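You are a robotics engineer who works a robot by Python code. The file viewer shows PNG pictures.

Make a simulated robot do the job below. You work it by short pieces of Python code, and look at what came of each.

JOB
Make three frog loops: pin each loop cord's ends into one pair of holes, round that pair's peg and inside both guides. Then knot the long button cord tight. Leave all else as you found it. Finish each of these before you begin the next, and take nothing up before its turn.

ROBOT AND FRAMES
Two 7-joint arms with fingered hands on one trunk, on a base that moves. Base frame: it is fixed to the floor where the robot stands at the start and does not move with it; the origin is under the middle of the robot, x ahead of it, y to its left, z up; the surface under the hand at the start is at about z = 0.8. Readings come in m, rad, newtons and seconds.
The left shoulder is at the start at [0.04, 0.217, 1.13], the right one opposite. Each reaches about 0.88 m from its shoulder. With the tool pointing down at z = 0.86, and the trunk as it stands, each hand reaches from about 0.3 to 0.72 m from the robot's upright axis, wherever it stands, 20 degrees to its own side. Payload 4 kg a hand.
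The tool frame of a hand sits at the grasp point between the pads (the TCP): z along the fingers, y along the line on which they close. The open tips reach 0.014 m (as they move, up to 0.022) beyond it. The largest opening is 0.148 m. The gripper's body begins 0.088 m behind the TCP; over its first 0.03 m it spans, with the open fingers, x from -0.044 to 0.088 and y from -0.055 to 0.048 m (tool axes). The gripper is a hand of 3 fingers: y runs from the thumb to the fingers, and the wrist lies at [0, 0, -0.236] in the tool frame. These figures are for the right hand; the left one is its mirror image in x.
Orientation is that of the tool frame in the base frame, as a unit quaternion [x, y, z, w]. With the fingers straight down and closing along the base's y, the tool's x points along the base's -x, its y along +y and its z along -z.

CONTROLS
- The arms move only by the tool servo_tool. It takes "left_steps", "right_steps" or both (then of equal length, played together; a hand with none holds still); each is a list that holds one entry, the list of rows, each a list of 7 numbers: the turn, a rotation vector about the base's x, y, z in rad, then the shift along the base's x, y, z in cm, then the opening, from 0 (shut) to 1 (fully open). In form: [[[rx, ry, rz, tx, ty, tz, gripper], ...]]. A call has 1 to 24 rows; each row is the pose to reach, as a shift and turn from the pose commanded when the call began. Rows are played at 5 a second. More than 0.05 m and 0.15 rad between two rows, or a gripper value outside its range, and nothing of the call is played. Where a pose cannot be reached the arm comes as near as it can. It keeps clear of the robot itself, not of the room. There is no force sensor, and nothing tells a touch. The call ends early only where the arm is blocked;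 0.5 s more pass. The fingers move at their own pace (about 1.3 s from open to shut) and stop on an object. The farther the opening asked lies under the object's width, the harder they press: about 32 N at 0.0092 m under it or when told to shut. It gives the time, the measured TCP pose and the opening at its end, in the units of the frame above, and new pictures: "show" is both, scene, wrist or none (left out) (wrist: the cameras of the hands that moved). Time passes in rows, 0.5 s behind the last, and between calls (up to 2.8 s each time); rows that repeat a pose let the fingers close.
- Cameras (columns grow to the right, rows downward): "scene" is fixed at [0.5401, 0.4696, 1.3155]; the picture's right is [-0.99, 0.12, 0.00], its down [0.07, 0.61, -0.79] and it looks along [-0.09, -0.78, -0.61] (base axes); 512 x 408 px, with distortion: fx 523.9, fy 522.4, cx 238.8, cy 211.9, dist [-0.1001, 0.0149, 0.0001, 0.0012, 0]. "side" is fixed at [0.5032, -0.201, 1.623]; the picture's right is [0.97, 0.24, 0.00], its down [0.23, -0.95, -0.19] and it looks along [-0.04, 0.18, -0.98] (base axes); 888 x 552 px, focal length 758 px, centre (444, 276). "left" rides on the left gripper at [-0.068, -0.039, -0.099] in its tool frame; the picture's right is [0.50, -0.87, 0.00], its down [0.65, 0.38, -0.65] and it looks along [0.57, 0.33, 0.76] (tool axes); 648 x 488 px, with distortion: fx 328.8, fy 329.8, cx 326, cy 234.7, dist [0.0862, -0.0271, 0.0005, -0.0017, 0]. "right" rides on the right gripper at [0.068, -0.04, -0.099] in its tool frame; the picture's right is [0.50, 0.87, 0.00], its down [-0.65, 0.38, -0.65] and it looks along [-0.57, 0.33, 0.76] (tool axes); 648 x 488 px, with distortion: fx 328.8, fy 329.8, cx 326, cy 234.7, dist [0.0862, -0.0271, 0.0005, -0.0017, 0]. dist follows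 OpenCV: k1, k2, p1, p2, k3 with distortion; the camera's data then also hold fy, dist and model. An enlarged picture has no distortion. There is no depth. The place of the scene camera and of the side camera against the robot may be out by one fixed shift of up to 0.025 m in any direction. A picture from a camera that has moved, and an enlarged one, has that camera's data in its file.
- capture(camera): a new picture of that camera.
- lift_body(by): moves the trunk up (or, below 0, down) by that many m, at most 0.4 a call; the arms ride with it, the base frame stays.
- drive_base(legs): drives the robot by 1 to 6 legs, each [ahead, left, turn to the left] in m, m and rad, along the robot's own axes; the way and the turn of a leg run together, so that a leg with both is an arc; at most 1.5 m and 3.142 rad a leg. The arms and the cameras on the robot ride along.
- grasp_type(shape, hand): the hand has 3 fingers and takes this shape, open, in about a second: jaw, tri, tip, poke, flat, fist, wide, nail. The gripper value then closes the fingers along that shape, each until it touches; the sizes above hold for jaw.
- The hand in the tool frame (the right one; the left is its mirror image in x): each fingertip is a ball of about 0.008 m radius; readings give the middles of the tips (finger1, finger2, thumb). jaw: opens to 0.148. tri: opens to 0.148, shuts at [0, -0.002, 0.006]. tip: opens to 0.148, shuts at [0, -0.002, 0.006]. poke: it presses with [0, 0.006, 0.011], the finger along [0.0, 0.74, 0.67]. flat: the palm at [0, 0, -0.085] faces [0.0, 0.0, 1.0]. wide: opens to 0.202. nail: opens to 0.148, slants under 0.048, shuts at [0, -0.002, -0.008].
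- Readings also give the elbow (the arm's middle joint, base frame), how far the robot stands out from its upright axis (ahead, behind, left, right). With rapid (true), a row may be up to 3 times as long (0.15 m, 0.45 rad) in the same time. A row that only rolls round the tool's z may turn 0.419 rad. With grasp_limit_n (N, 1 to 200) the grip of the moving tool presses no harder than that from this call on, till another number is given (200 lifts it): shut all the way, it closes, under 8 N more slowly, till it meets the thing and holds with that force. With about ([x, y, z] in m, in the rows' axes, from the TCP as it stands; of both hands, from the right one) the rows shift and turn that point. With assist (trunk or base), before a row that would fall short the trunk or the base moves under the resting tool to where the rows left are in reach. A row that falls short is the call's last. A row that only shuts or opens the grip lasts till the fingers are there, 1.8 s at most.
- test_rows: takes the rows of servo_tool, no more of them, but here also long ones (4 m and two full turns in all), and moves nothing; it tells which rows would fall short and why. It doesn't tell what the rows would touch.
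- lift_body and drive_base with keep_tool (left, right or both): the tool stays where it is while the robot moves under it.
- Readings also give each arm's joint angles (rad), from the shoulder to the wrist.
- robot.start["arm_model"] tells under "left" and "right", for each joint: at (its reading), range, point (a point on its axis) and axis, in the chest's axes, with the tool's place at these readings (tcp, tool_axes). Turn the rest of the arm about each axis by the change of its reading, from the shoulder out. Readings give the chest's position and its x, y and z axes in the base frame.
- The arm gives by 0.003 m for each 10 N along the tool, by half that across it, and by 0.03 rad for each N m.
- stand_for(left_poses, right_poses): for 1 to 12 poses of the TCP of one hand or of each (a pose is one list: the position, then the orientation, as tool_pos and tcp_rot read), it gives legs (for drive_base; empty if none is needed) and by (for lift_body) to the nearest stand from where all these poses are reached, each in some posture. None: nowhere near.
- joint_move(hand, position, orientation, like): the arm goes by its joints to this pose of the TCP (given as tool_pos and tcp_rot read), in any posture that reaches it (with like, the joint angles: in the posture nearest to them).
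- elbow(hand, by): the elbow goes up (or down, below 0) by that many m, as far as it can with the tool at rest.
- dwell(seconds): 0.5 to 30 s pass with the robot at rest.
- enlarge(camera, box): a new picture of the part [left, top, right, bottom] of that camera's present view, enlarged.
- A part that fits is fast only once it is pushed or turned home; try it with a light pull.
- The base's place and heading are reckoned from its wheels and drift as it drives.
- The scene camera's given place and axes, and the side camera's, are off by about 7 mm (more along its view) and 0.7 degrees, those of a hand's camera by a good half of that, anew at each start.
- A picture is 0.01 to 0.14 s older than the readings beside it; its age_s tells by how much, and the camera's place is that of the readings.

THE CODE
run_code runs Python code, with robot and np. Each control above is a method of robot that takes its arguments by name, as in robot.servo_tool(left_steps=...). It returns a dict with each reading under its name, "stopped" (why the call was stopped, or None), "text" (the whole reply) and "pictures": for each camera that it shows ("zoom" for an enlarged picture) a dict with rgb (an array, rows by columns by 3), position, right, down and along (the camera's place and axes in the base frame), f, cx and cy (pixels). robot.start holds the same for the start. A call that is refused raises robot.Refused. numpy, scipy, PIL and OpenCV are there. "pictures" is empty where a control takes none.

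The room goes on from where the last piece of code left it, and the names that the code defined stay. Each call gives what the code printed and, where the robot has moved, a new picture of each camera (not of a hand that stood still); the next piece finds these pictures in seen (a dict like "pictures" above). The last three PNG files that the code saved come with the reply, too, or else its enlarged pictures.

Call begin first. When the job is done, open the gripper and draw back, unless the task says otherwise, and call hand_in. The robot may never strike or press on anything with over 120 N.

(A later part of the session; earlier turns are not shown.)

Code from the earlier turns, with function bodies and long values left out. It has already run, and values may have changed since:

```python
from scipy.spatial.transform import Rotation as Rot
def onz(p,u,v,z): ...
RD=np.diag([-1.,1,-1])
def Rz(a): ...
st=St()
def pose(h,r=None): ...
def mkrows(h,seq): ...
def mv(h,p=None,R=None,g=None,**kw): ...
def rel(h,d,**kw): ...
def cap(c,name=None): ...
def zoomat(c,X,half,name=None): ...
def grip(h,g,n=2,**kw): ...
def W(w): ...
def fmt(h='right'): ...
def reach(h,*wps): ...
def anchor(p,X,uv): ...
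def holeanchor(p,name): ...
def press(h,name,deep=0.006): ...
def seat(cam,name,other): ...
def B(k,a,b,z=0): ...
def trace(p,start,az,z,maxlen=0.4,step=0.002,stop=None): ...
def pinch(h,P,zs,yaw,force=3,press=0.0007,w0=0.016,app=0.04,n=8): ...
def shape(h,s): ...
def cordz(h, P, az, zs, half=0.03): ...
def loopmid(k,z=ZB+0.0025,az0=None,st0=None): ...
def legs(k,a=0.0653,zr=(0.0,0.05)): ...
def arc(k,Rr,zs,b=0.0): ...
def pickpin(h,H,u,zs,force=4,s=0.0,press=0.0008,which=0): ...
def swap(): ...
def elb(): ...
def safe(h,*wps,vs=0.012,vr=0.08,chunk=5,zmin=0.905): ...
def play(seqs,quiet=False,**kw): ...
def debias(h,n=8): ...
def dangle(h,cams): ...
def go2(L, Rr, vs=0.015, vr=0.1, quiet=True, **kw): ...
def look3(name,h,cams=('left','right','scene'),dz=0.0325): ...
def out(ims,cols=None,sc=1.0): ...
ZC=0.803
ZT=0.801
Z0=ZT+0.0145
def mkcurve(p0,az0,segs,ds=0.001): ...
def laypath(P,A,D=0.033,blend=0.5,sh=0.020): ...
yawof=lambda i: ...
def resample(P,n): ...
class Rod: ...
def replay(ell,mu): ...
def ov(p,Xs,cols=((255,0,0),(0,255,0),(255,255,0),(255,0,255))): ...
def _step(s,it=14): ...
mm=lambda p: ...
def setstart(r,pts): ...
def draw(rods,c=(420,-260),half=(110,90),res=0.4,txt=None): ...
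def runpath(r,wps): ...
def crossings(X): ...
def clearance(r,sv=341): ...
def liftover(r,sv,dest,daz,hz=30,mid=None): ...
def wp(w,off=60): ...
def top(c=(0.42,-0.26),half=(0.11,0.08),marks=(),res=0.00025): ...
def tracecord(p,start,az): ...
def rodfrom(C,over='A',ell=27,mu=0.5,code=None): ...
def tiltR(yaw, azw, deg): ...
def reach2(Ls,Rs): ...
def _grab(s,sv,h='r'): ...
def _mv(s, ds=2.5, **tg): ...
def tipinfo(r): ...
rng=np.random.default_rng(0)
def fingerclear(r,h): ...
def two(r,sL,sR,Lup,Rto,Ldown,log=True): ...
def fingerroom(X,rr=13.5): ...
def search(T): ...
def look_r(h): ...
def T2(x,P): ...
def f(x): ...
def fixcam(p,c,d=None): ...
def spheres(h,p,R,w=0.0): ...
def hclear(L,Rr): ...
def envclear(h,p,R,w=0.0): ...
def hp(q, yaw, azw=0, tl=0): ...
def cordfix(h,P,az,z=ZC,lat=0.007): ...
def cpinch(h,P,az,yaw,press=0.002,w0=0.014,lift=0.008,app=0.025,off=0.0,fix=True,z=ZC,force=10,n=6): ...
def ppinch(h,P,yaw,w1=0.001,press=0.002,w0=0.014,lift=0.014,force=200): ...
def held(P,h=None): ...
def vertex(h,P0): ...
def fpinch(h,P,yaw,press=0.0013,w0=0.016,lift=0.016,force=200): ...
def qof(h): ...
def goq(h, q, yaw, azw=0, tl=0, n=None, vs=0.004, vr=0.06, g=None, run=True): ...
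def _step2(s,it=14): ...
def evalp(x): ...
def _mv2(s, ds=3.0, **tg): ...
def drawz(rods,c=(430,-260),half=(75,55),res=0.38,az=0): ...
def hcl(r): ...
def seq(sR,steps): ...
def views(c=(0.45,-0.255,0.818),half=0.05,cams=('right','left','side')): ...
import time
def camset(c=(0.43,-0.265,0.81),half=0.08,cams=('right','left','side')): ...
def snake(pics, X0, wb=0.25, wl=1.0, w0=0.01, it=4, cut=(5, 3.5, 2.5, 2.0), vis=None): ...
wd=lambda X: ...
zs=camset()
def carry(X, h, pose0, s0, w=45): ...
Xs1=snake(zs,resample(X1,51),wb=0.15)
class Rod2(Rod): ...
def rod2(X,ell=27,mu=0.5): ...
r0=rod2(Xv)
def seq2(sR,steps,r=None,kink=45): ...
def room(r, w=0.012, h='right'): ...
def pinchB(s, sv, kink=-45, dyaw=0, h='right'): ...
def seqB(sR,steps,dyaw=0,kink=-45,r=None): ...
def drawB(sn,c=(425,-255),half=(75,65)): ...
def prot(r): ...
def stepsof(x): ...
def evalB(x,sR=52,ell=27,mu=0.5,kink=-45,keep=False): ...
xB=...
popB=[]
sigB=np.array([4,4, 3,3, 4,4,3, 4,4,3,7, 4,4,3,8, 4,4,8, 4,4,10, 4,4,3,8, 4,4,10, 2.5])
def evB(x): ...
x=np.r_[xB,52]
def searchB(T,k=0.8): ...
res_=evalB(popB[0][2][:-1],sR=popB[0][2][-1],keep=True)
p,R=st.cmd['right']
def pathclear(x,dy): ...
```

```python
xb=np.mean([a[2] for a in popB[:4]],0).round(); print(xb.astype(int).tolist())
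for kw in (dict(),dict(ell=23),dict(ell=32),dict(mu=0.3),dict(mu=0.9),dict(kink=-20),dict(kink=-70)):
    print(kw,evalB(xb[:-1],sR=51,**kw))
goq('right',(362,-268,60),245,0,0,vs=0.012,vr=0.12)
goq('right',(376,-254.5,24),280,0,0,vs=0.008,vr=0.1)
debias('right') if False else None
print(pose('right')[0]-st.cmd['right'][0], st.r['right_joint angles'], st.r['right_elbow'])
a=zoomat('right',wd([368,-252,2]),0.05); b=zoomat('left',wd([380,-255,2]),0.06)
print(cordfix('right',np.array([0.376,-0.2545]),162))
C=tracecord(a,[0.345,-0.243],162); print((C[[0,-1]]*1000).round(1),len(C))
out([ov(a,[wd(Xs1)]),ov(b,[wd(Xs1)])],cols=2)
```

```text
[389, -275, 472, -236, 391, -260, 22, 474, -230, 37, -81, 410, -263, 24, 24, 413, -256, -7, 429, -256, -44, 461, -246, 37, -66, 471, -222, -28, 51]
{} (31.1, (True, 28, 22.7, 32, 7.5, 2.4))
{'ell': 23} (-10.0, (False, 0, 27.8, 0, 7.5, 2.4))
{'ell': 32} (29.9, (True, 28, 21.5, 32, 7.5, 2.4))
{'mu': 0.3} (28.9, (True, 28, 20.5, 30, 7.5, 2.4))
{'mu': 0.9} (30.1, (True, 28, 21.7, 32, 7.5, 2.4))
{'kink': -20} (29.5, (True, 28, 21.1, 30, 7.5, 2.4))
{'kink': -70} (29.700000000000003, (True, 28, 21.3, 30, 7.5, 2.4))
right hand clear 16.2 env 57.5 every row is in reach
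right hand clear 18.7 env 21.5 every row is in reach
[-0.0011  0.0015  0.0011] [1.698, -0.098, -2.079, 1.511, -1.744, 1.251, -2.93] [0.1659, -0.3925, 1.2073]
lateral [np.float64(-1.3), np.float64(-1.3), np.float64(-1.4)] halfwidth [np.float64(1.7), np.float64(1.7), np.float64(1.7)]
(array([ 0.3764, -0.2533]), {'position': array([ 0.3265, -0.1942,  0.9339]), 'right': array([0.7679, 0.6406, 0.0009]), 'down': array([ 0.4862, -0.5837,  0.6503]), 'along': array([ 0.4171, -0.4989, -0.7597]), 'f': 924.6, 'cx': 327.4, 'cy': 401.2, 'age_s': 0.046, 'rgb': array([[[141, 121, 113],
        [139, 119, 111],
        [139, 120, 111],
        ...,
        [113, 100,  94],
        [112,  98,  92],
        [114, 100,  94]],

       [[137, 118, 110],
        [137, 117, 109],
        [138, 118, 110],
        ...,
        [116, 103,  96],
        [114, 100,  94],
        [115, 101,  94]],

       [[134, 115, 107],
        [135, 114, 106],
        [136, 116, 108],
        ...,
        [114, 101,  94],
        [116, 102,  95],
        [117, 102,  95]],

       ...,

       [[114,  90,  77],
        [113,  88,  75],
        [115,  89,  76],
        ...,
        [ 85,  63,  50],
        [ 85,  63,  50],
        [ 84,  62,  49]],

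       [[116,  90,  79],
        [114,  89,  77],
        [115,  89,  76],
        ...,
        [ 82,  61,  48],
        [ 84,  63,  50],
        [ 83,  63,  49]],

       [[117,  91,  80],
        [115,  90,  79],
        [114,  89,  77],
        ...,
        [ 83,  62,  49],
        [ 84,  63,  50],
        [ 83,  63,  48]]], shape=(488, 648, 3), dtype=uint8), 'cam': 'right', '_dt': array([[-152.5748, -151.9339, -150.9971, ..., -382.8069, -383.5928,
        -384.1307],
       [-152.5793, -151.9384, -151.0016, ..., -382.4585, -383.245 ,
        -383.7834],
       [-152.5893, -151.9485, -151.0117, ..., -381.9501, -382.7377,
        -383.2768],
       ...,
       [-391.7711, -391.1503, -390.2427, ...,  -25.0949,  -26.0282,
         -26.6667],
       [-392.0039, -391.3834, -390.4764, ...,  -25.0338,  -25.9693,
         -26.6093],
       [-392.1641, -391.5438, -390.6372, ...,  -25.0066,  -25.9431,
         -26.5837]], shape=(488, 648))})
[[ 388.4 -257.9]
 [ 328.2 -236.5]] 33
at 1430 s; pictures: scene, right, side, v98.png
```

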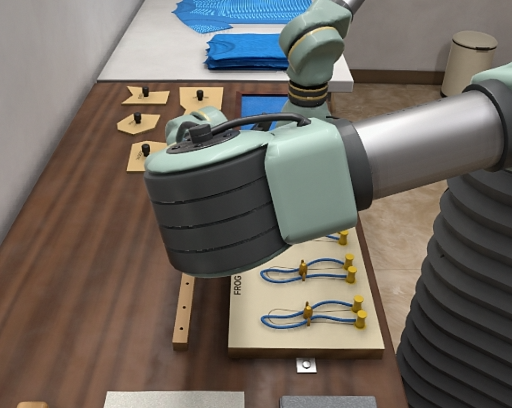

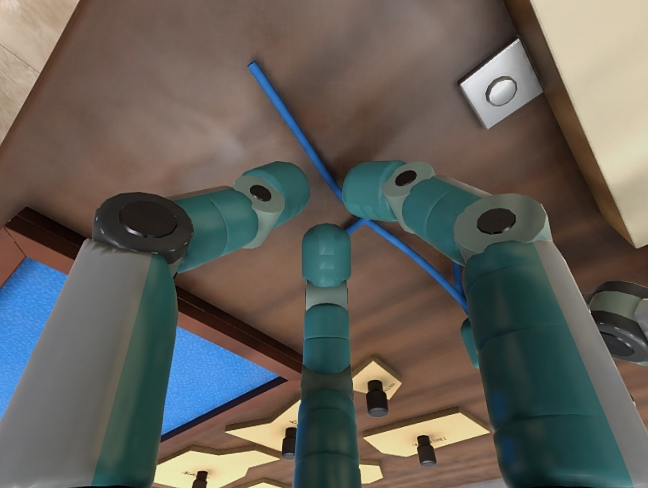

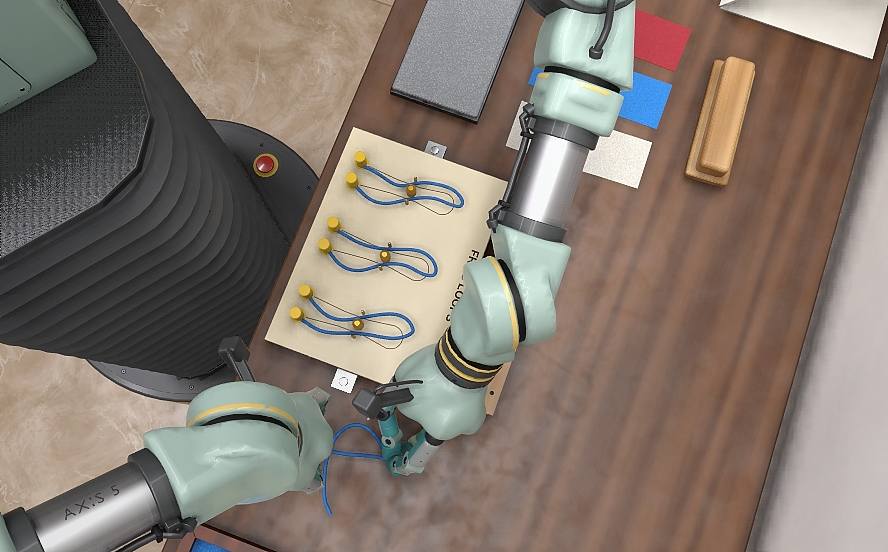

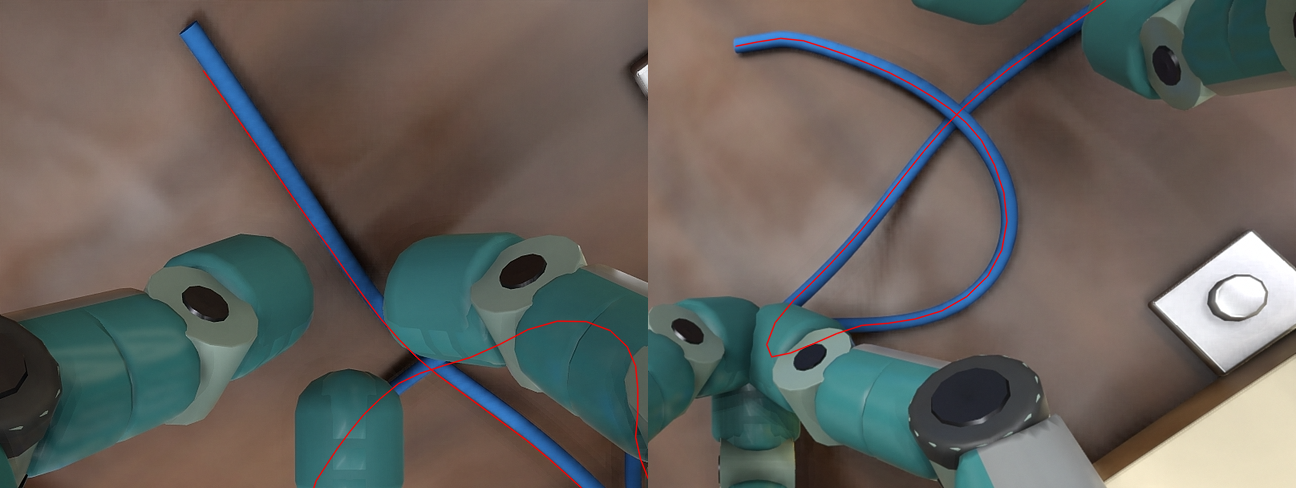

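```python
P=np.array([0.3766,-0.2535])
mv('right',[P[0],P[1],Z0+0.008],Rz(278)@RD,vs=0.006,quiet=True,grasp_limit_n=200)
e=pose('right')[0]-st.cmd['right'][0]; print(e)
e2=np.clip(e,-0.002,0.002)*0.7
mv('right',[P[0]-e2[0],P[1]-e2[1],Z0-0.0013-max(e2[2],0)],vs=0.003,quiet=True); print(pose('right')[0],fmt('right'))
a1=zoomat('right',[P[0],P[1],ZT+0.003],0.035); b1=zoomat('left',[P[0],P[1],ZT+0.003],0.04)
grip('right',0,n=4); print(fmt('right'),pose('right')[0])
rel('right',[0,0,0.009],vs=0.003,quiet=True); print(fmt('right'),pose('right')[0])
a2=zoomat('right',[P[0],P[1],ZT+0.01],0.05); b2=zoomat('left',[P[0],P[1],ZT+0.005],0.04)
out([a1['rgb'],b1['rgb'],a2['rgb'],b2['rgb']],cols=2)
```

```text
[-0.0005 -0.0004  0.0011]
[ 0.3771 -0.2544  0.8139] r [14.8 16.  15.3] z [6.7 6.  5.5] w 15.4
r [5.2 6.2 4.2] z [7.3 7.  7. ] w 0.0 [ 0.3764 -0.2528  0.8167]
r [4.7 5.9 3.3] z [6.7 6.7 7.1] w 0.0 [ 0.3758 -0.2534  0.8221]
at 1438 s; pictures: scene, right, side, v99.png
```

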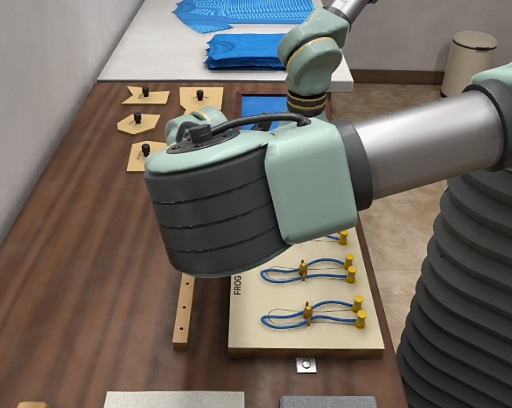

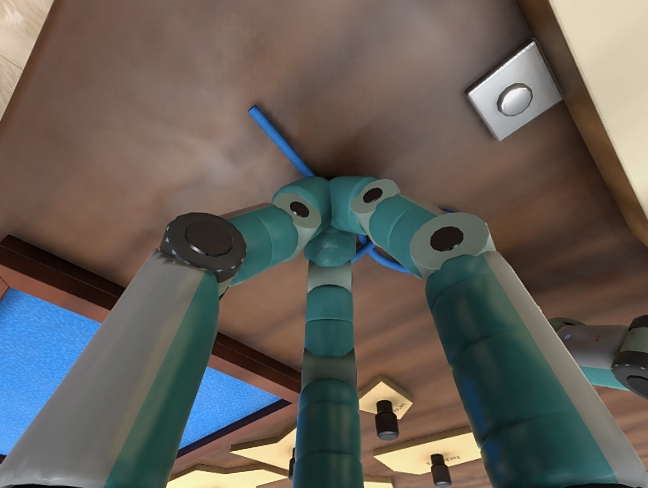

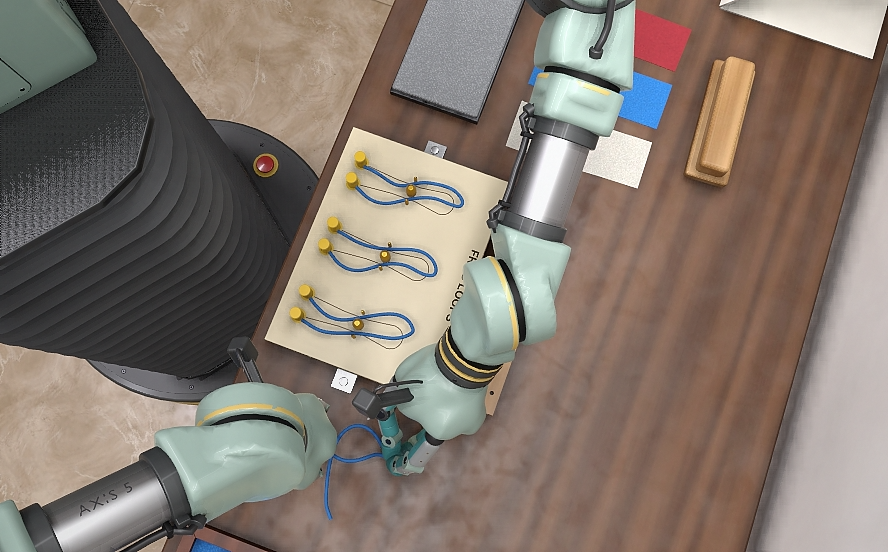

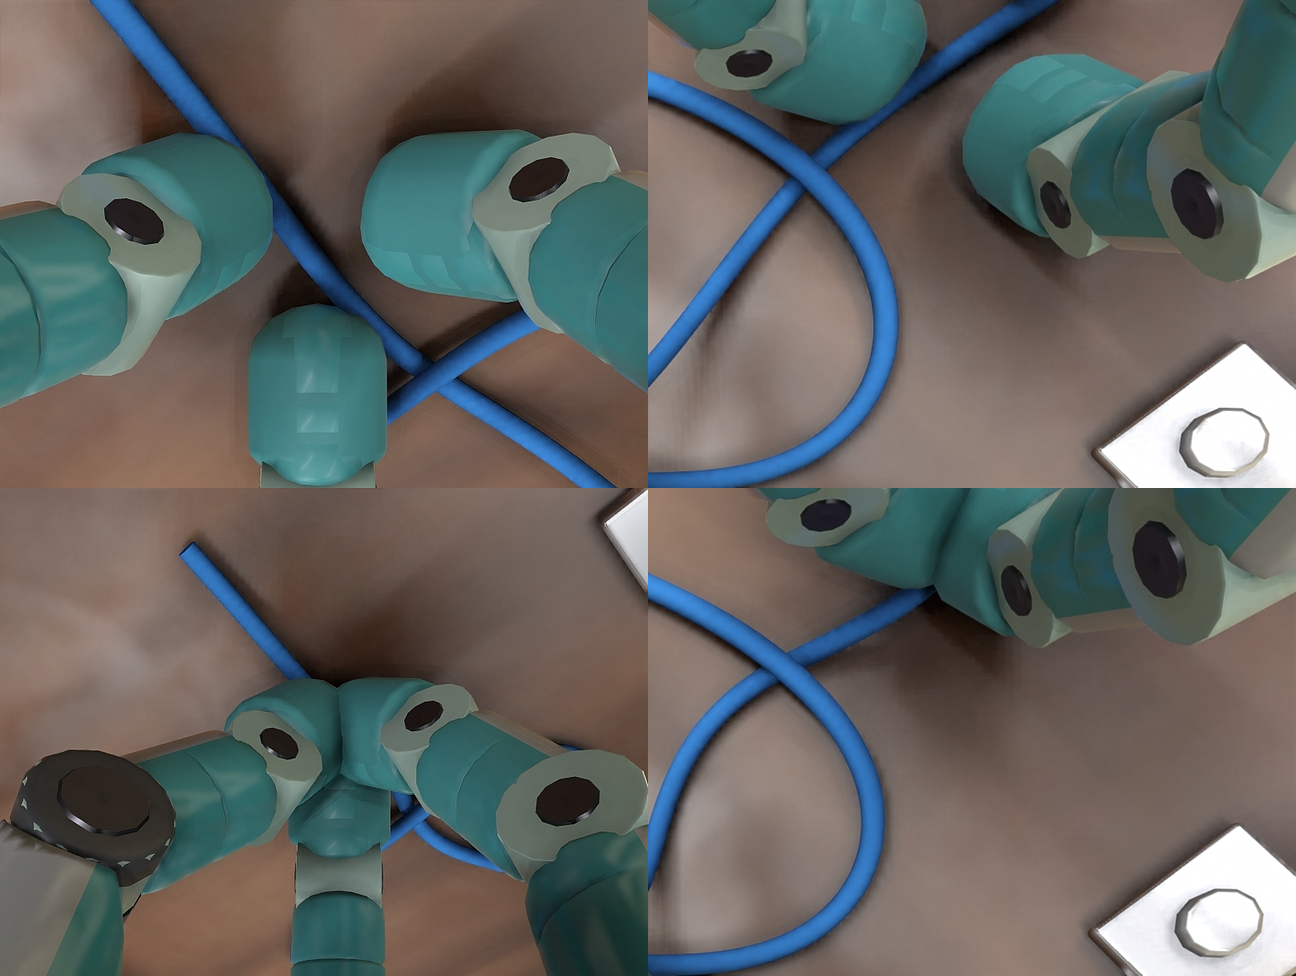

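```python
def goq2(l=None,r=None,vs=0.003,vr=0.05,run=True,mc_=2,me_=-1.6,gl=None,gr=None):
    tg={h:t for h,t in (('left',l),('right',r)) if t is not None}; A={}
    for h,t in tg.items():
        R0=st.cmd[h][1]; A[h]=(qof(h),np.array(t[0],float),R0,Rot.from_matrix(tiltR(*t[1:])@R0.T).as_rotvec())
    n=max(1,int(np.ceil(max(max(np.linalg.norm(b-a)/1000/vs,np.linalg.norm(rv)/vr) for a,b,R0,rv in A.values())))); seqs={h:[] for h in tg}; mc=(99,); me={h:99 for h in tg}
    G={'left':st.g['left'] if gl is None else gl,'right':st.g['right'] if gr is None else gr}
    for t in np.arange(1,n+1)/n:
        Z={h:(*st.cmd[h],G[h]*0.148) for h in G}
        for h,(a,b,R0,rv) in A.items():
            R=Rot.from_rotvec(rv*t).as_matrix()@R0; p=wd(a+(b-a)*t)-R[:,2]*0.0125; seqs[h].append((p,R,G[h])); Z[h]=(p,R,G[h]*0.148); me[h]=min(me[h],float(envclear(h,*Z[h])[0]))
        mc=min(mc,hclear(Z['left'],Z['right']))
    k=max(1,n//8); t=robot.test_rows(**{h+'_steps':[mkrows(h,s[::k]+[s[-1]])] for h,s in seqs.items()})['text'].split('\n')[0]
    print('n',n,'hand clear',float(mc[0]),mc[1:],'env',me,t[:160])
    if not run: return
    assert t.startswith('every') and mc[0]>mc_ and min(me.values())>me_
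    r_=play(seqs,quiet=True)
    if r_['stopped']: print('STOPPED',r_['stopped'])
    print({h:((pose(h)[0]-st.cmd[h][0])*1000).round(1).tolist() for h in tg})
def look3(c=(0.425,-0.26,0.812),half=0.065,X=None):
    global zs
    zs=camset(c,half); out([ov(p,[wd(X)]) if X is not None else p['rgb'] for p in zs],cols=3)
rm=r0.copy(); pinchB(rm,50,-20,116)
def step(l=None,r=None,**kw):
    goq2(l=l,r=r,**kw)
    if kw.get('run',True): rm.go(**{k:v for k,v in (('l',l),('r',r)) if v is not None and {'l':'left','r':'right'}[k] in rm.hand})
step(r=((386,-270,10),262,0,0),l=((472,-240,36),-98,52,44))
look3(X=rm.X)
```

```text
n 8 hand clear 21.5 (28, 25) env {'left': 7.2, 'right': 6.6} every row is in reach
{'left': [0.1, 0.4, -0.3], 'right': [-0.5, 0.9, -1.2]}
scale 0.893
at 1445 s; pictures: scene, right, left, side, v100.png
```

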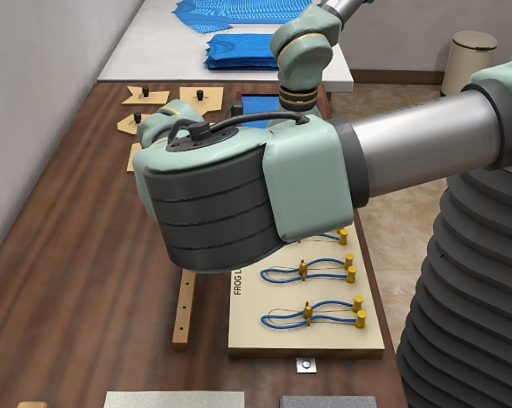

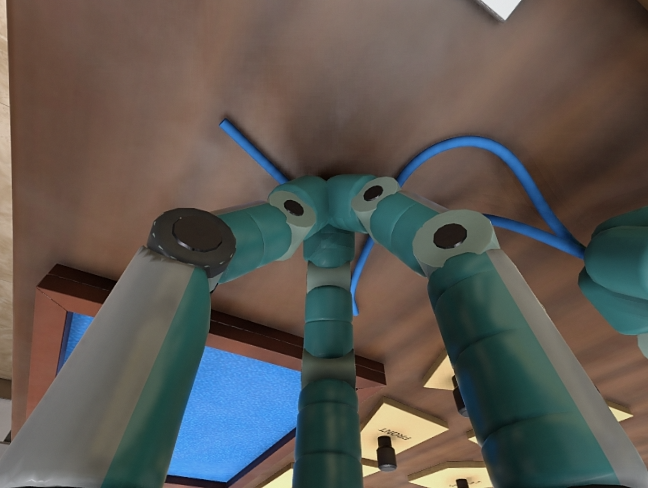

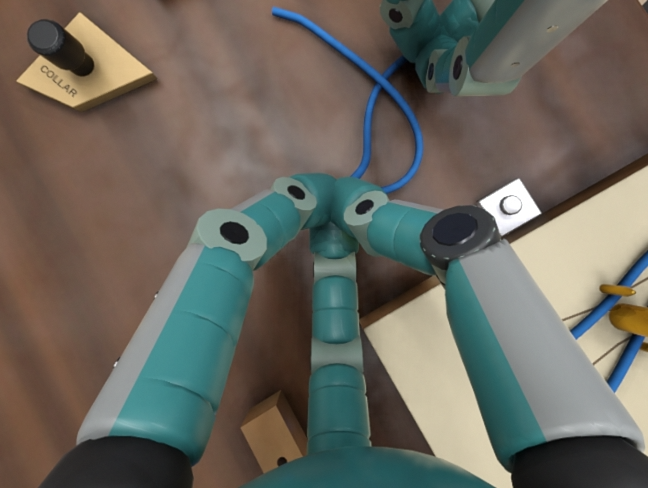

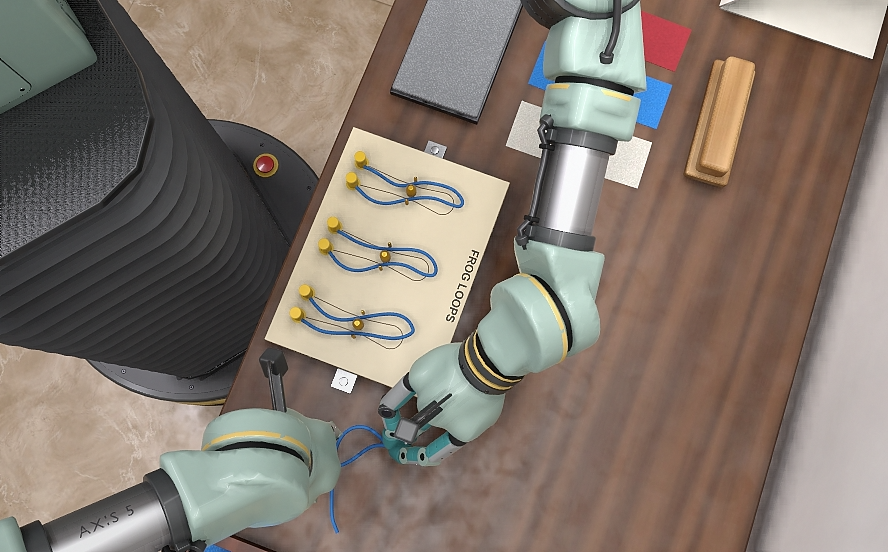

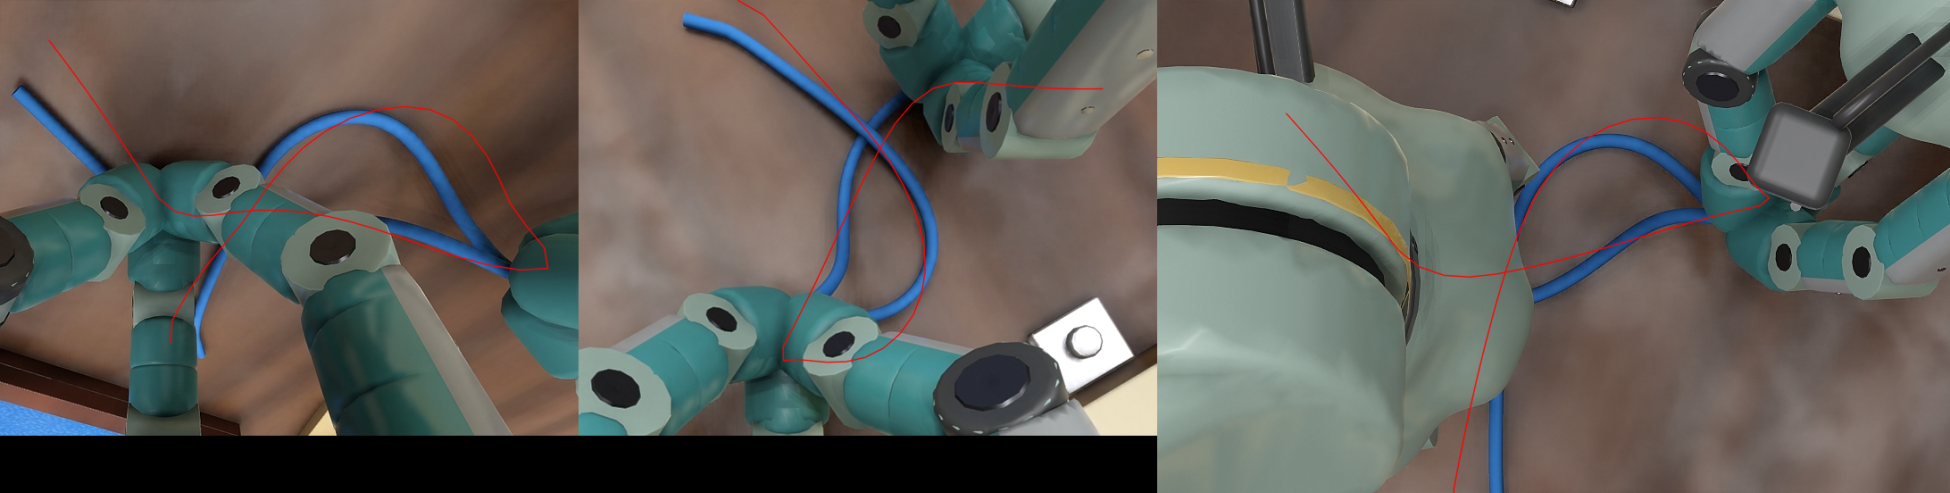

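```python
pR=cap('right'); T=onz(pR,223,123,ZC); T2=onz(pR,283,180,ZC+0.003); q=qof('right'); print(T*1000,T2*1000,q,np.linalg.norm(T[:2]*1000-q[:2]), np.degrees(np.arctan2(*(T[:2]*1000-q[:2])[::-1])))
a=zoomat('left',wd([392,-268,8]),0.03); b=zoomat('right',wd([470,-240,34]),0.03); c=zoomat('right',wd([375,-262,6]),0.035)
out([a['rgb'],b['rgb'],c['rgb']],cols=3)
```

```text
[ 341.1401 -257.4892  803.    ] [ 367.3798 -269.928   806.    ] [ 386. -270.   10.] 46.57176474910084 164.41701393630476
at 1448 s; pictures: v101.png
```

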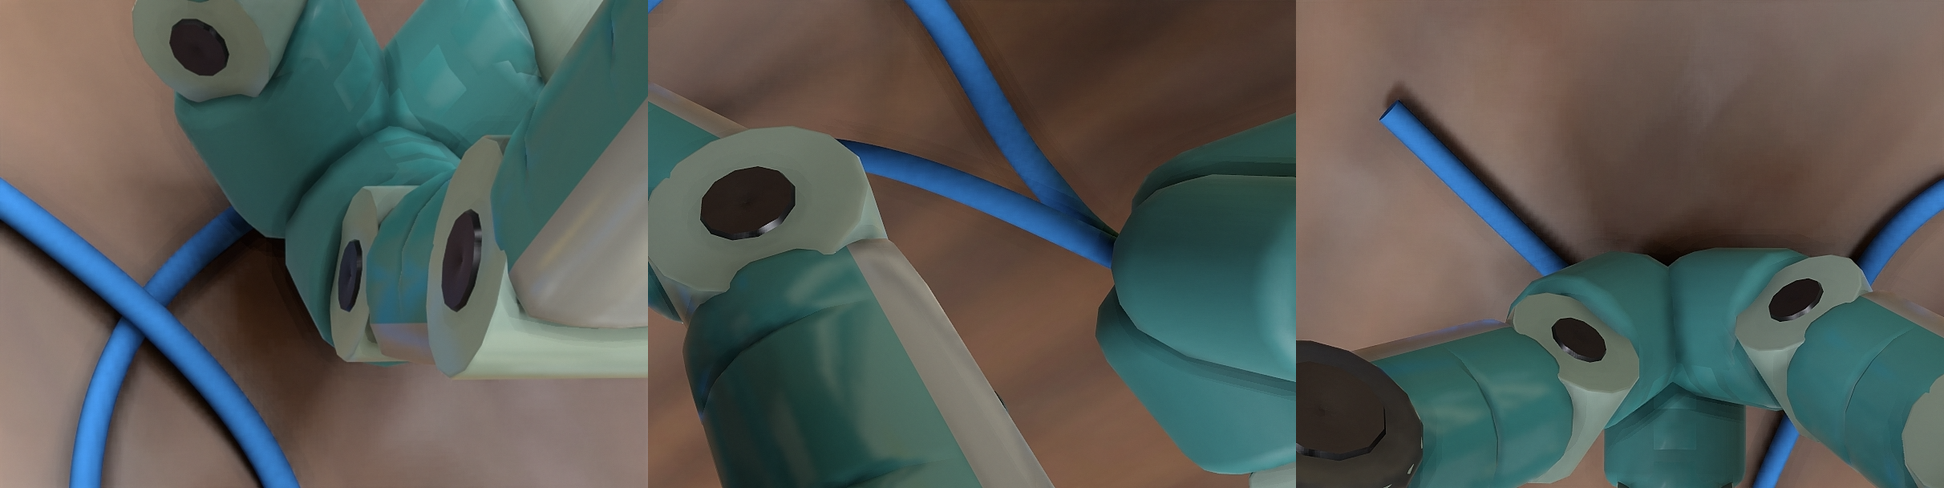

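```python
zs=camset((0.425,-0.268,0.812),0.075)
def polyfit3(pts,n=51): return resample(np.array(pts,float),n)
pl,pr_,ps=zs[1],zs[0],zs[2]
G=[[341,-257.5,2],[367,-270,4],[384,-278,7],[398,-279,4],[412,-275,2.5],[428,-264,6],[440,-253,15],[452,-246,26],[463,-244,33],[477,-240,35],[474,-238,24],[464,-236,15],[452,-229,6],[438,-225,2],[424,-231,2],[415,-245,3],[412,-262,6],[411,-280,5],[411,-300,2],[413,-320,2],[416,-330,2],[420,-338,2]]
Xg=polyfit3(G); print(np.linalg.norm(np.diff(Xg,axis=0),axis=1).sum())
Xs2=snake(zs,Xg,wb=0.12,cut=(7,5,3.5,2.5,2))
print(np.c_[np.arange(51)*7,Xs2].round(1).tolist())
out([ov(p,[wd(Xs2)]) for p in zs],cols=3)
```

```text
341.1224583565583
obs 77 rms 0.49
[[0.0, 342.5, -258.1, 2.3], [7.0, 348.5, -261.2, 2.6], [14.0, 354.6, -264.3, 2.9], [21.0, 360.6, -267.6, 3.2], [28.0, 366.7, -270.7, 3.5], [35.0, 372.9, -273.4, 3.5], [42.0, 379.4, -275.5, 3.3], [49.0, 386.1, -277.1, 3.0], [56.0, 392.8, -278.0, 2.7], [63.0, 399.6, -278.2, 2.5], [70.0, 406.4, -277.6, 2.7], [77.0, 413.0, -275.8, 3.4], [84.0, 419.1, -273.5, 5.2], [91.0, 424.5, -271.0, 8.5], [98.0, 428.2, -268.3, 13.6], [105.0, 431.9, -265.4, 18.6], [112.0, 436.2, -261.5, 22.1], [119.0, 440.8, -256.6, 23.4], [126.0, 445.1, -251.3, 23.0], [133.0, 450.0, -246.6, 22.5], [140.0, 455.3, -244.2, 26.0], [147.0, 461.2, -243.1, 29.2], [154.0, 467.6, -243.1, 31.6], [161.0, 474.3, -243.6, 31.1], [168.0, 478.8, -244.2, 26.1], [175.0, 474.8, -244.0, 20.6], [182.0, 469.4, -242.8, 16.7], [189.0, 463.7, -240.1, 13.9], [196.0, 458.1, -237.2, 11.4], [203.0, 452.8, -234.1, 8.4], [210.0, 447.3, -231.5, 5.4], [217.0, 441.3, -229.6, 2.8], [224.0, 434.5, -229.1, 1.8], [231.0, 427.9, -230.5, 1.8], [238.0, 421.9, -233.8, 1.8], [245.0, 417.1, -238.7, 1.8], [252.0, 414.1, -244.8, 1.8], [259.0, 412.3, -251.3, 2.4], [266.0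, 411.2, -258.0, 3.1], [273.0, 411.3, -264.9, 3.6], [280.0, 411.9, -271.6, 3.9], [287.0, 413.0, -278.4, 4.0], [294.0, 414.2, -285.1, 4.0], [301.0, 415.5, -291.8, 3.5], [308.0, 416.8, -298.4, 2.7], [315.0, 418.4, -305.0, 1.8], [322.0, 419.9, -311.7, 1.8], [329.0, 421.6, -318.3, 1.8], [336.0, 423.7, -324.8, 1.8], [343.0, 425.6, -331.4, 1.8], [350.0, 427.3, -338.0, 1.9]]
scale 0.893
at 1451 s; pictures: v102.png
```

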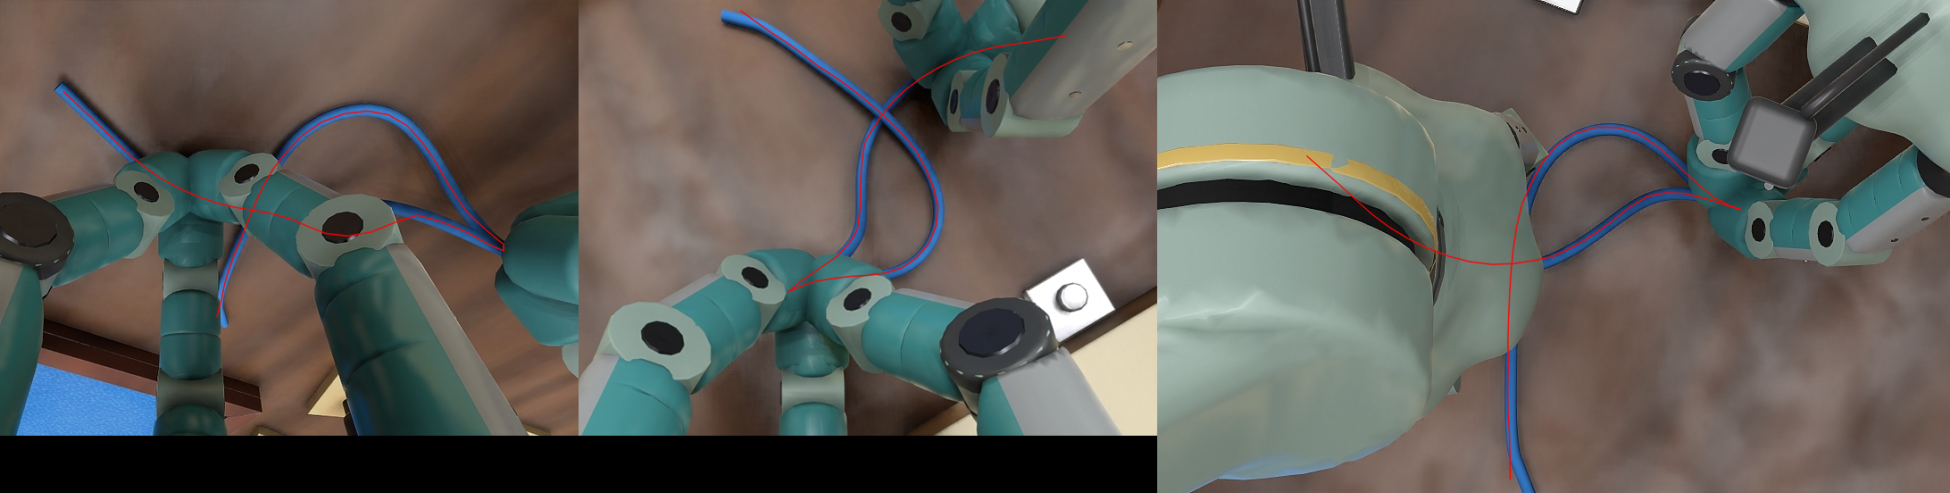

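```python
G=[[341,-257.5,2],[367,-270,4],[383.5,-277.5,7.5],[398,-278.5,4.5],[412,-276,2.5],[424,-271,5],[436,-261,12],[446,-251,21],[455,-245,28],[467,-243,33],[480,-244,34],[479,-244,23],[469,-242.5,16],[458,-237,10],[447,-231.5,4],[434.5,-229,2],[422,-234,2],[414,-245,3],[411,-262,6],[412.5,-278,6.5],[415.5,-292,4],[418.5,-305,2],[422,-320,2],[426,-333,2],[432,-343,2]]
Xg=np.array(G,float); print(np.linalg.norm(np.diff(Xg,axis=0),axis=1).sum())
r1=rod2(Xg); th=np.linalg.norm(r1.X[:-2]-2*r1.X[1:-1]+r1.X[2:],axis=1)/7; iv=int(np.argmax(th))+1; print(iv*7,np.degrees(th[iv-3:iv+4]).round())
r1.th0=np.where(th>0.45,th*0.8,0); r1.th0[47]=0.3
r1.attach('left',st.cmd['left'],[(iv-1)*7,iv*7,(iv+1)*7,(iv+2)*7],[80,800,80,20]); r1.attach('right',st.cmd['right'],[41,48,55],[120,800,120]); r1.th0[6]=0.3; r1.settle(15)
def stepsof(x):
    return [dict(r=((x[0],x[1],x[2]),x[3],200,18),l=((x[4],x[5],x[6]),x[7],45,44)),
     dict(r=((x[8],x[9],x[10]),x[11],195,26)),
     dict(r=((x[12],x[13],11),x[14],190,24)),
     dict(r=((x[15],x[16],8),x[17],185,26),l=((x[18],x[19],x[20]),x[21],40,44)),
     dict(l=((x[22],x[23],18),x[24],30,38))]
def evalB(x,ell=27,mu=0.5,keep=False,base=None):
    r=(base or r1).copy(); r.K*=(ell/r.ell)**3; r.K3*=(ell/r.ell)**3; r.ell=ell; r.mu=mu; hc=99; ev=99; sn=[]
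    for s_ in stepsof(x):
        r.go(4,**s_); hc=min(hc,r.minc); ev=min(ev,envclear('left',*r.hand['left'])[0]); sn.append(r.X.copy())
    p0=prot(r); r.let('left'); sn.append(r.X.copy()); ok,p,cl=prot(r)
    sc=(cl+0.3*p if ok else -10+0.3*p0[1])+min(hc-6,0)*0.7+min(ev-2,0)*0.7
    return (sc,(ok,p,cl,p0[1],float(hc),float(ev)))+((sn,r) if keep else ())
def evB(x):
    a=evalB(x,24,0.7)
    if popB and a[0]<popB[0][0]-8: return a[0],(a[1],)
    b=evalB(x,30,0.4); return min(a[0],b[0])*0.7+max(a[0],b[0])*0.3,(a[1],b[1])
x=np.array([394,-260,24,210, 474,-232,38,-78, 412,-264,28,146, 416,-260,113, 431,-260,76, 463,-246,37,-62, 471,-224,-28.])
sigB=np.array([4,4,3,8, 4,4,3,7, 4,4,3,8, 4,4,8, 4,4,10, 4,4,3,8, 4,4,10.]); popB=[]; popB.append((*evB(x),x)); print(popB)
searchB(240,0.7)
res_=evalB(popB[0][2],keep=True); out(drawB([r1.X]+res_[2],(435,-275),(75,70)),cols=4)
```

```text
355.8188798434038
161 [22. 11. 78. 28. 21. 15.  3.]
[(13.03, ((True, 16, 5.5, 20, 8.4, 2.4), (True, 20, 13.4, 22, 8.4, 2.4)), array([ 394., -260.,   24.,  210.,  474., -232.,   38.,  -78.,  412.,
       -264.,   28.,  146.,  416., -260.,  113.,  431., -260.,   76.,
        463., -246.,   37.,  -62.,  471., -224.,  -28.]))]
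38
28.9 ((True, 30, 23.6, 32, 4.7, 2.7), (True, 26, 20.8, 28, 4.7, 2.7)) [398, -253, 21, 215, 472, -238, 38, -69, 418, -264, 32, 164, 414, -263, 100, 435, -263, 70, 450, -252, 43, -61, 467, -224, -27]
28.8 ((True, 26, 20.5, 30, 6.7, 10.5), (True, 28, 21.5, 30, 6.7, 10.5)) [397, -257, 21, 214, 474, -242, 37, -63, 411, -258, 30, 162, 416, -266, 100, 432, -262, 59, 449, -253, 39, -48, 470, -225, -20]
28.0 ((True, 26, 20.0, 30, 15.9, 2.4), (True, 26, 20.5, 28, 15.9, 2.4)) [397, -253, 22, 213, 472, -238, 41, -69, 416, -262, 33, 152, 417, -269, 107, 434, -263, 61, 454, -245, 41, -58, 473, -225, -28]
27.8 ((True, 26, 19.9, 28, 10.0, 4.2), (True, 26, 20.3, 28, 10.0, 4.2)) [400, -256, 23, 213, 474, -236, 37, -60, 414, -258, 33, 156, 412, -269, 104, 431, -264, 62, 449, -251, 42, -49, 471, -223, -21]
at 1451 s; pictures: v103.png
```

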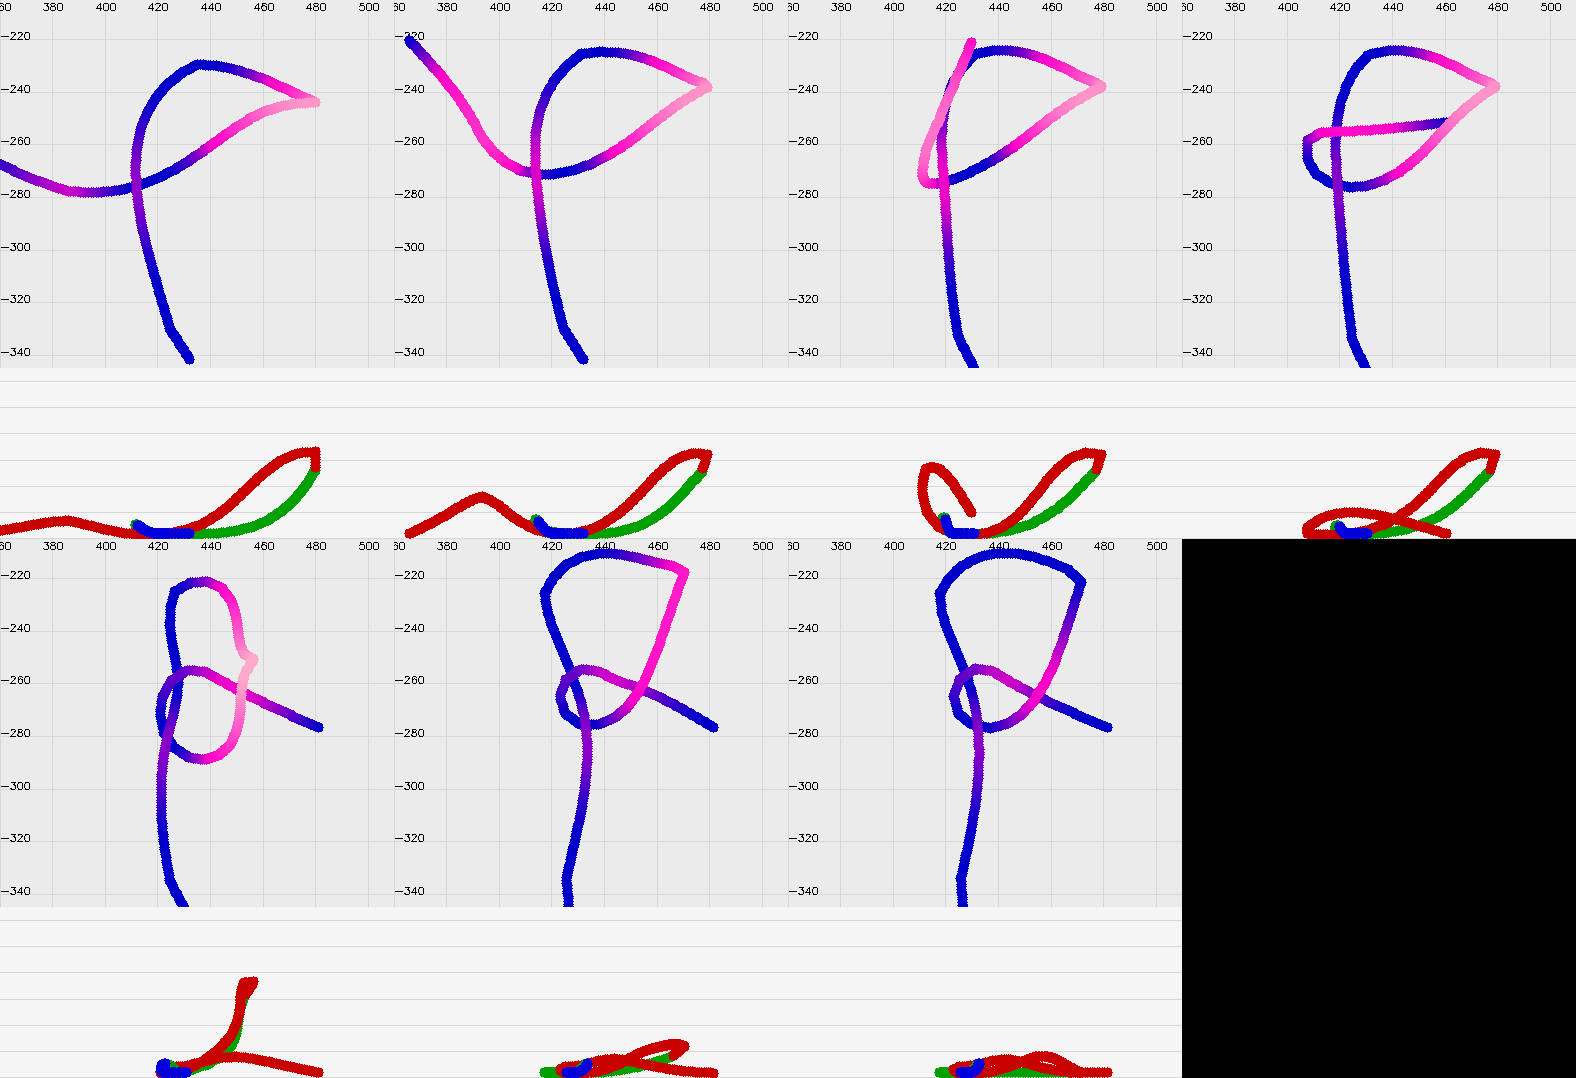

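```python
rm=r1.copy()
step(r=((398,-256,22),214,200,18),l=((473,-238,38),-72,45,44),vs=0.0025,vr=0.05)
look3((0.425,-0.255,0.815),0.07,X=rm.X)
```

```text
n 18 hand clear 23.5 (2, 12) env {'left': 7.1, 'right': 8.1} every row is in reach
{'left': [1.2, 1.0, -1.1], 'right': [-0.6, -0.2, 0.0]}
scale 0.893
at 1460 s; pictures: scene, right, left, side, v104.png
```

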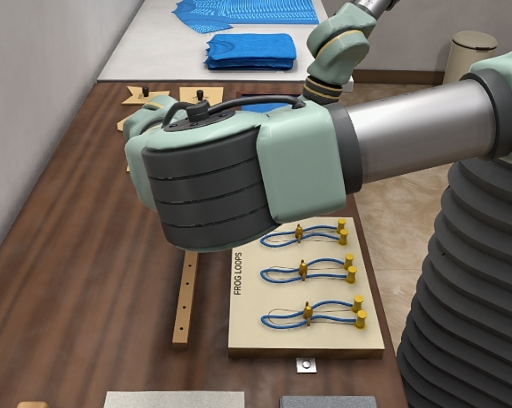

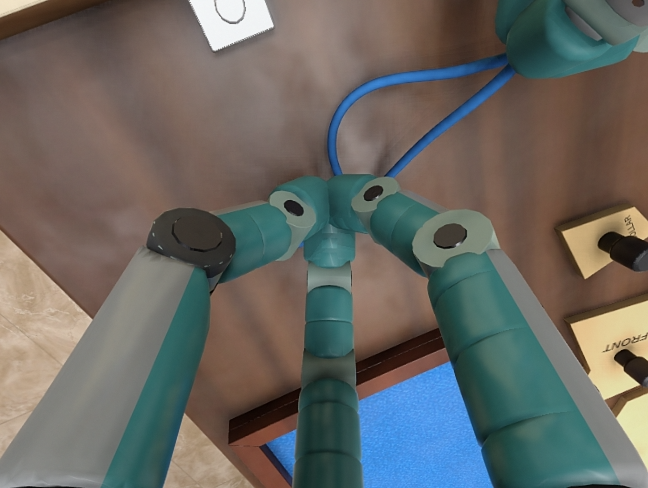

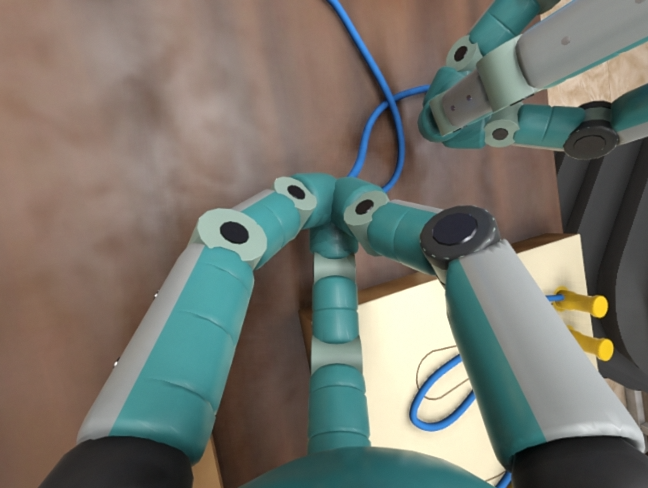

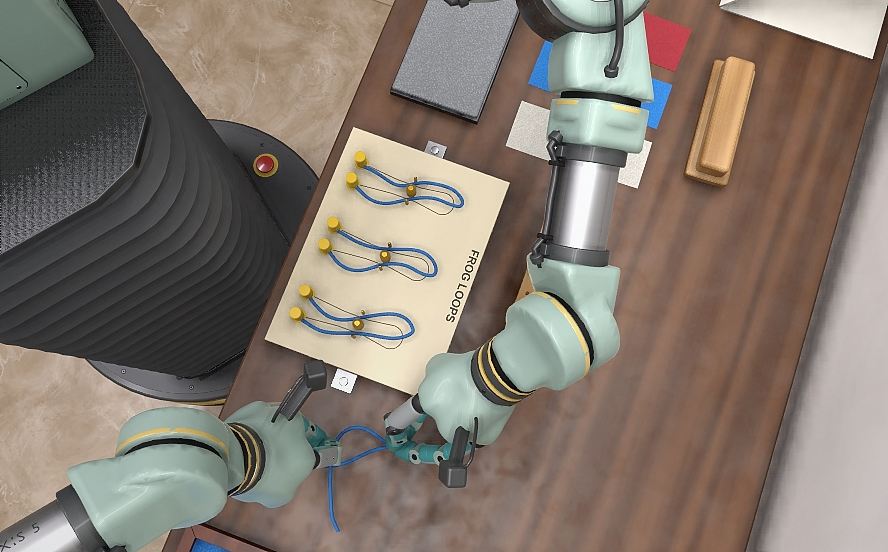

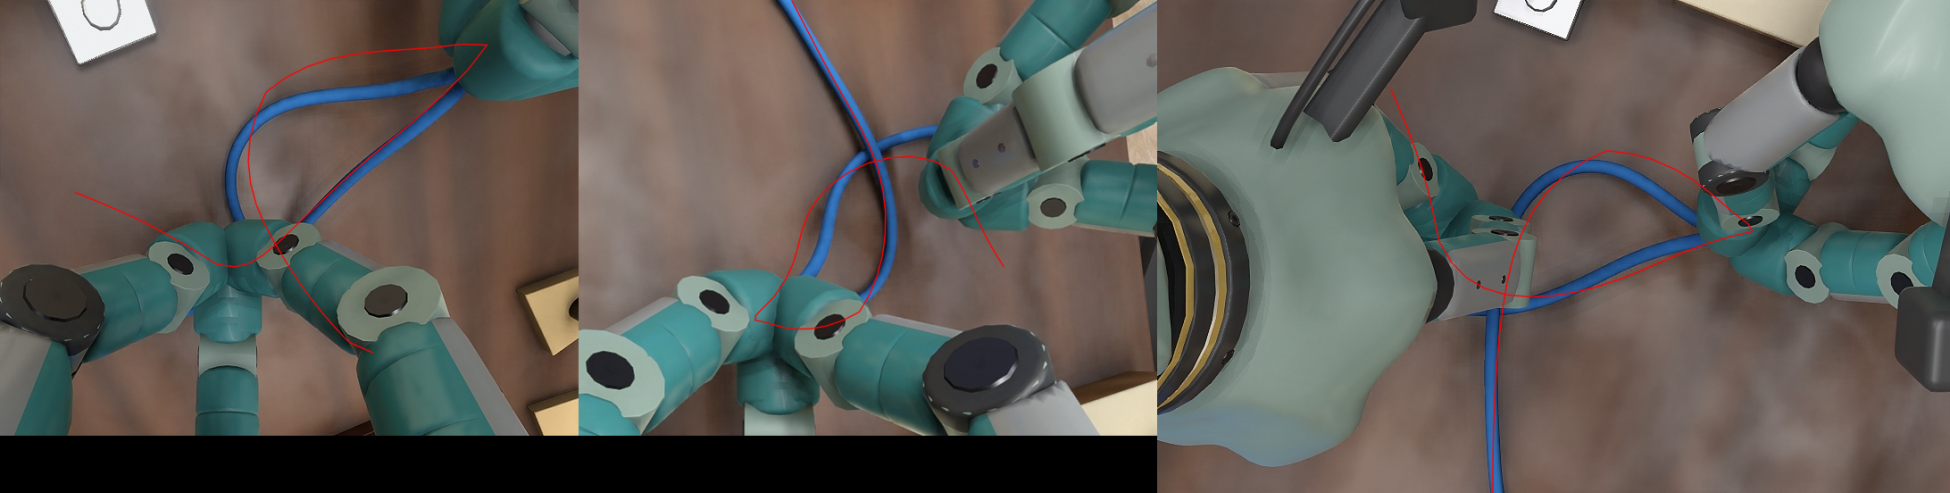

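```python
print(fmt('right'))
a=zoomat('right',wd([385,-270,6]),0.05); b=zoomat('left',wd([385,-270,6]),0.045); c=zoomat('scene',wd([385,-270,6]),0.06)
out([ov(a,[wd(Xs2)]),ov(b,[wd(Xs2)]),c['rgb']],cols=3)
```

```text
r [5.  5.5 5.4] z [5.5 6.5 6. ] w 0.0
at 1463 s; pictures: v105.png
```

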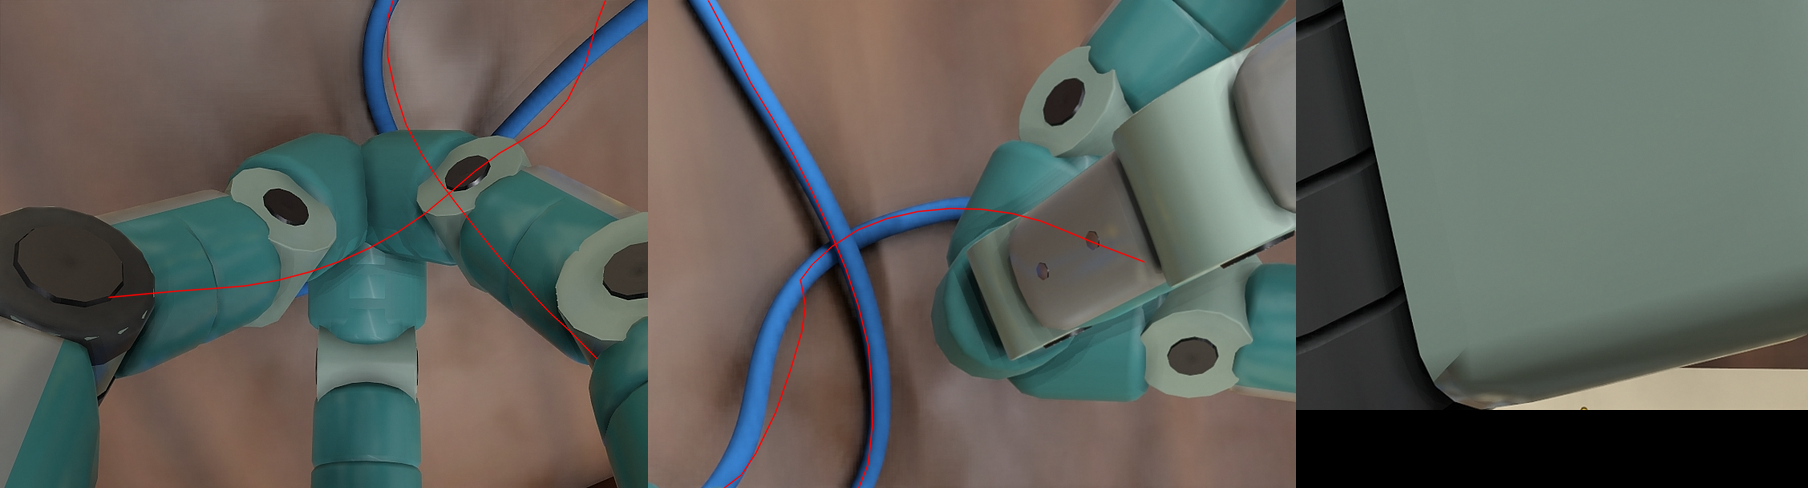

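```python
grip('right',W(0.016),n=3)
goq2(r=((384,-266,32),250,200,8),vs=0.006,vr=0.1)
goq2(r=((386,-272,32),276,0,0),vs=0.006,vr=0.1)
a=zoomat('right',wd([372,-272,2]),0.05); b=zoomat('left',wd([395,-275,2]),0.06)
C=tracecord(a,[0.355,-0.265],155); Cm=C*1000; print(Cm[::3].round(1).tolist())
out([a['rgb'],b['rgb']],cols=2)
```

```text
n 7 hand clear 23.6 (3, 12) env {'right': 17.6} every row is in reach
{'right': [0.7, 0.6, -0.5]}
n 5 hand clear 29.9 (3, 12) env {'right': 28.0} every row is in reach
{'right': [-1.4, 0.1, 1.2]}
[[399.3, -278.7], [393.4, -278.4], [387.4, -278.6], [381.5, -277.9], [375.7, -276.2], [369.9, -274.7], [364.1, -273.3], [358.4, -271.4], [353.7, -267.7], [347.8, -268.0], [342.1, -266.3]]
at 1471 s; pictures: scene, right, side, v106.png
```

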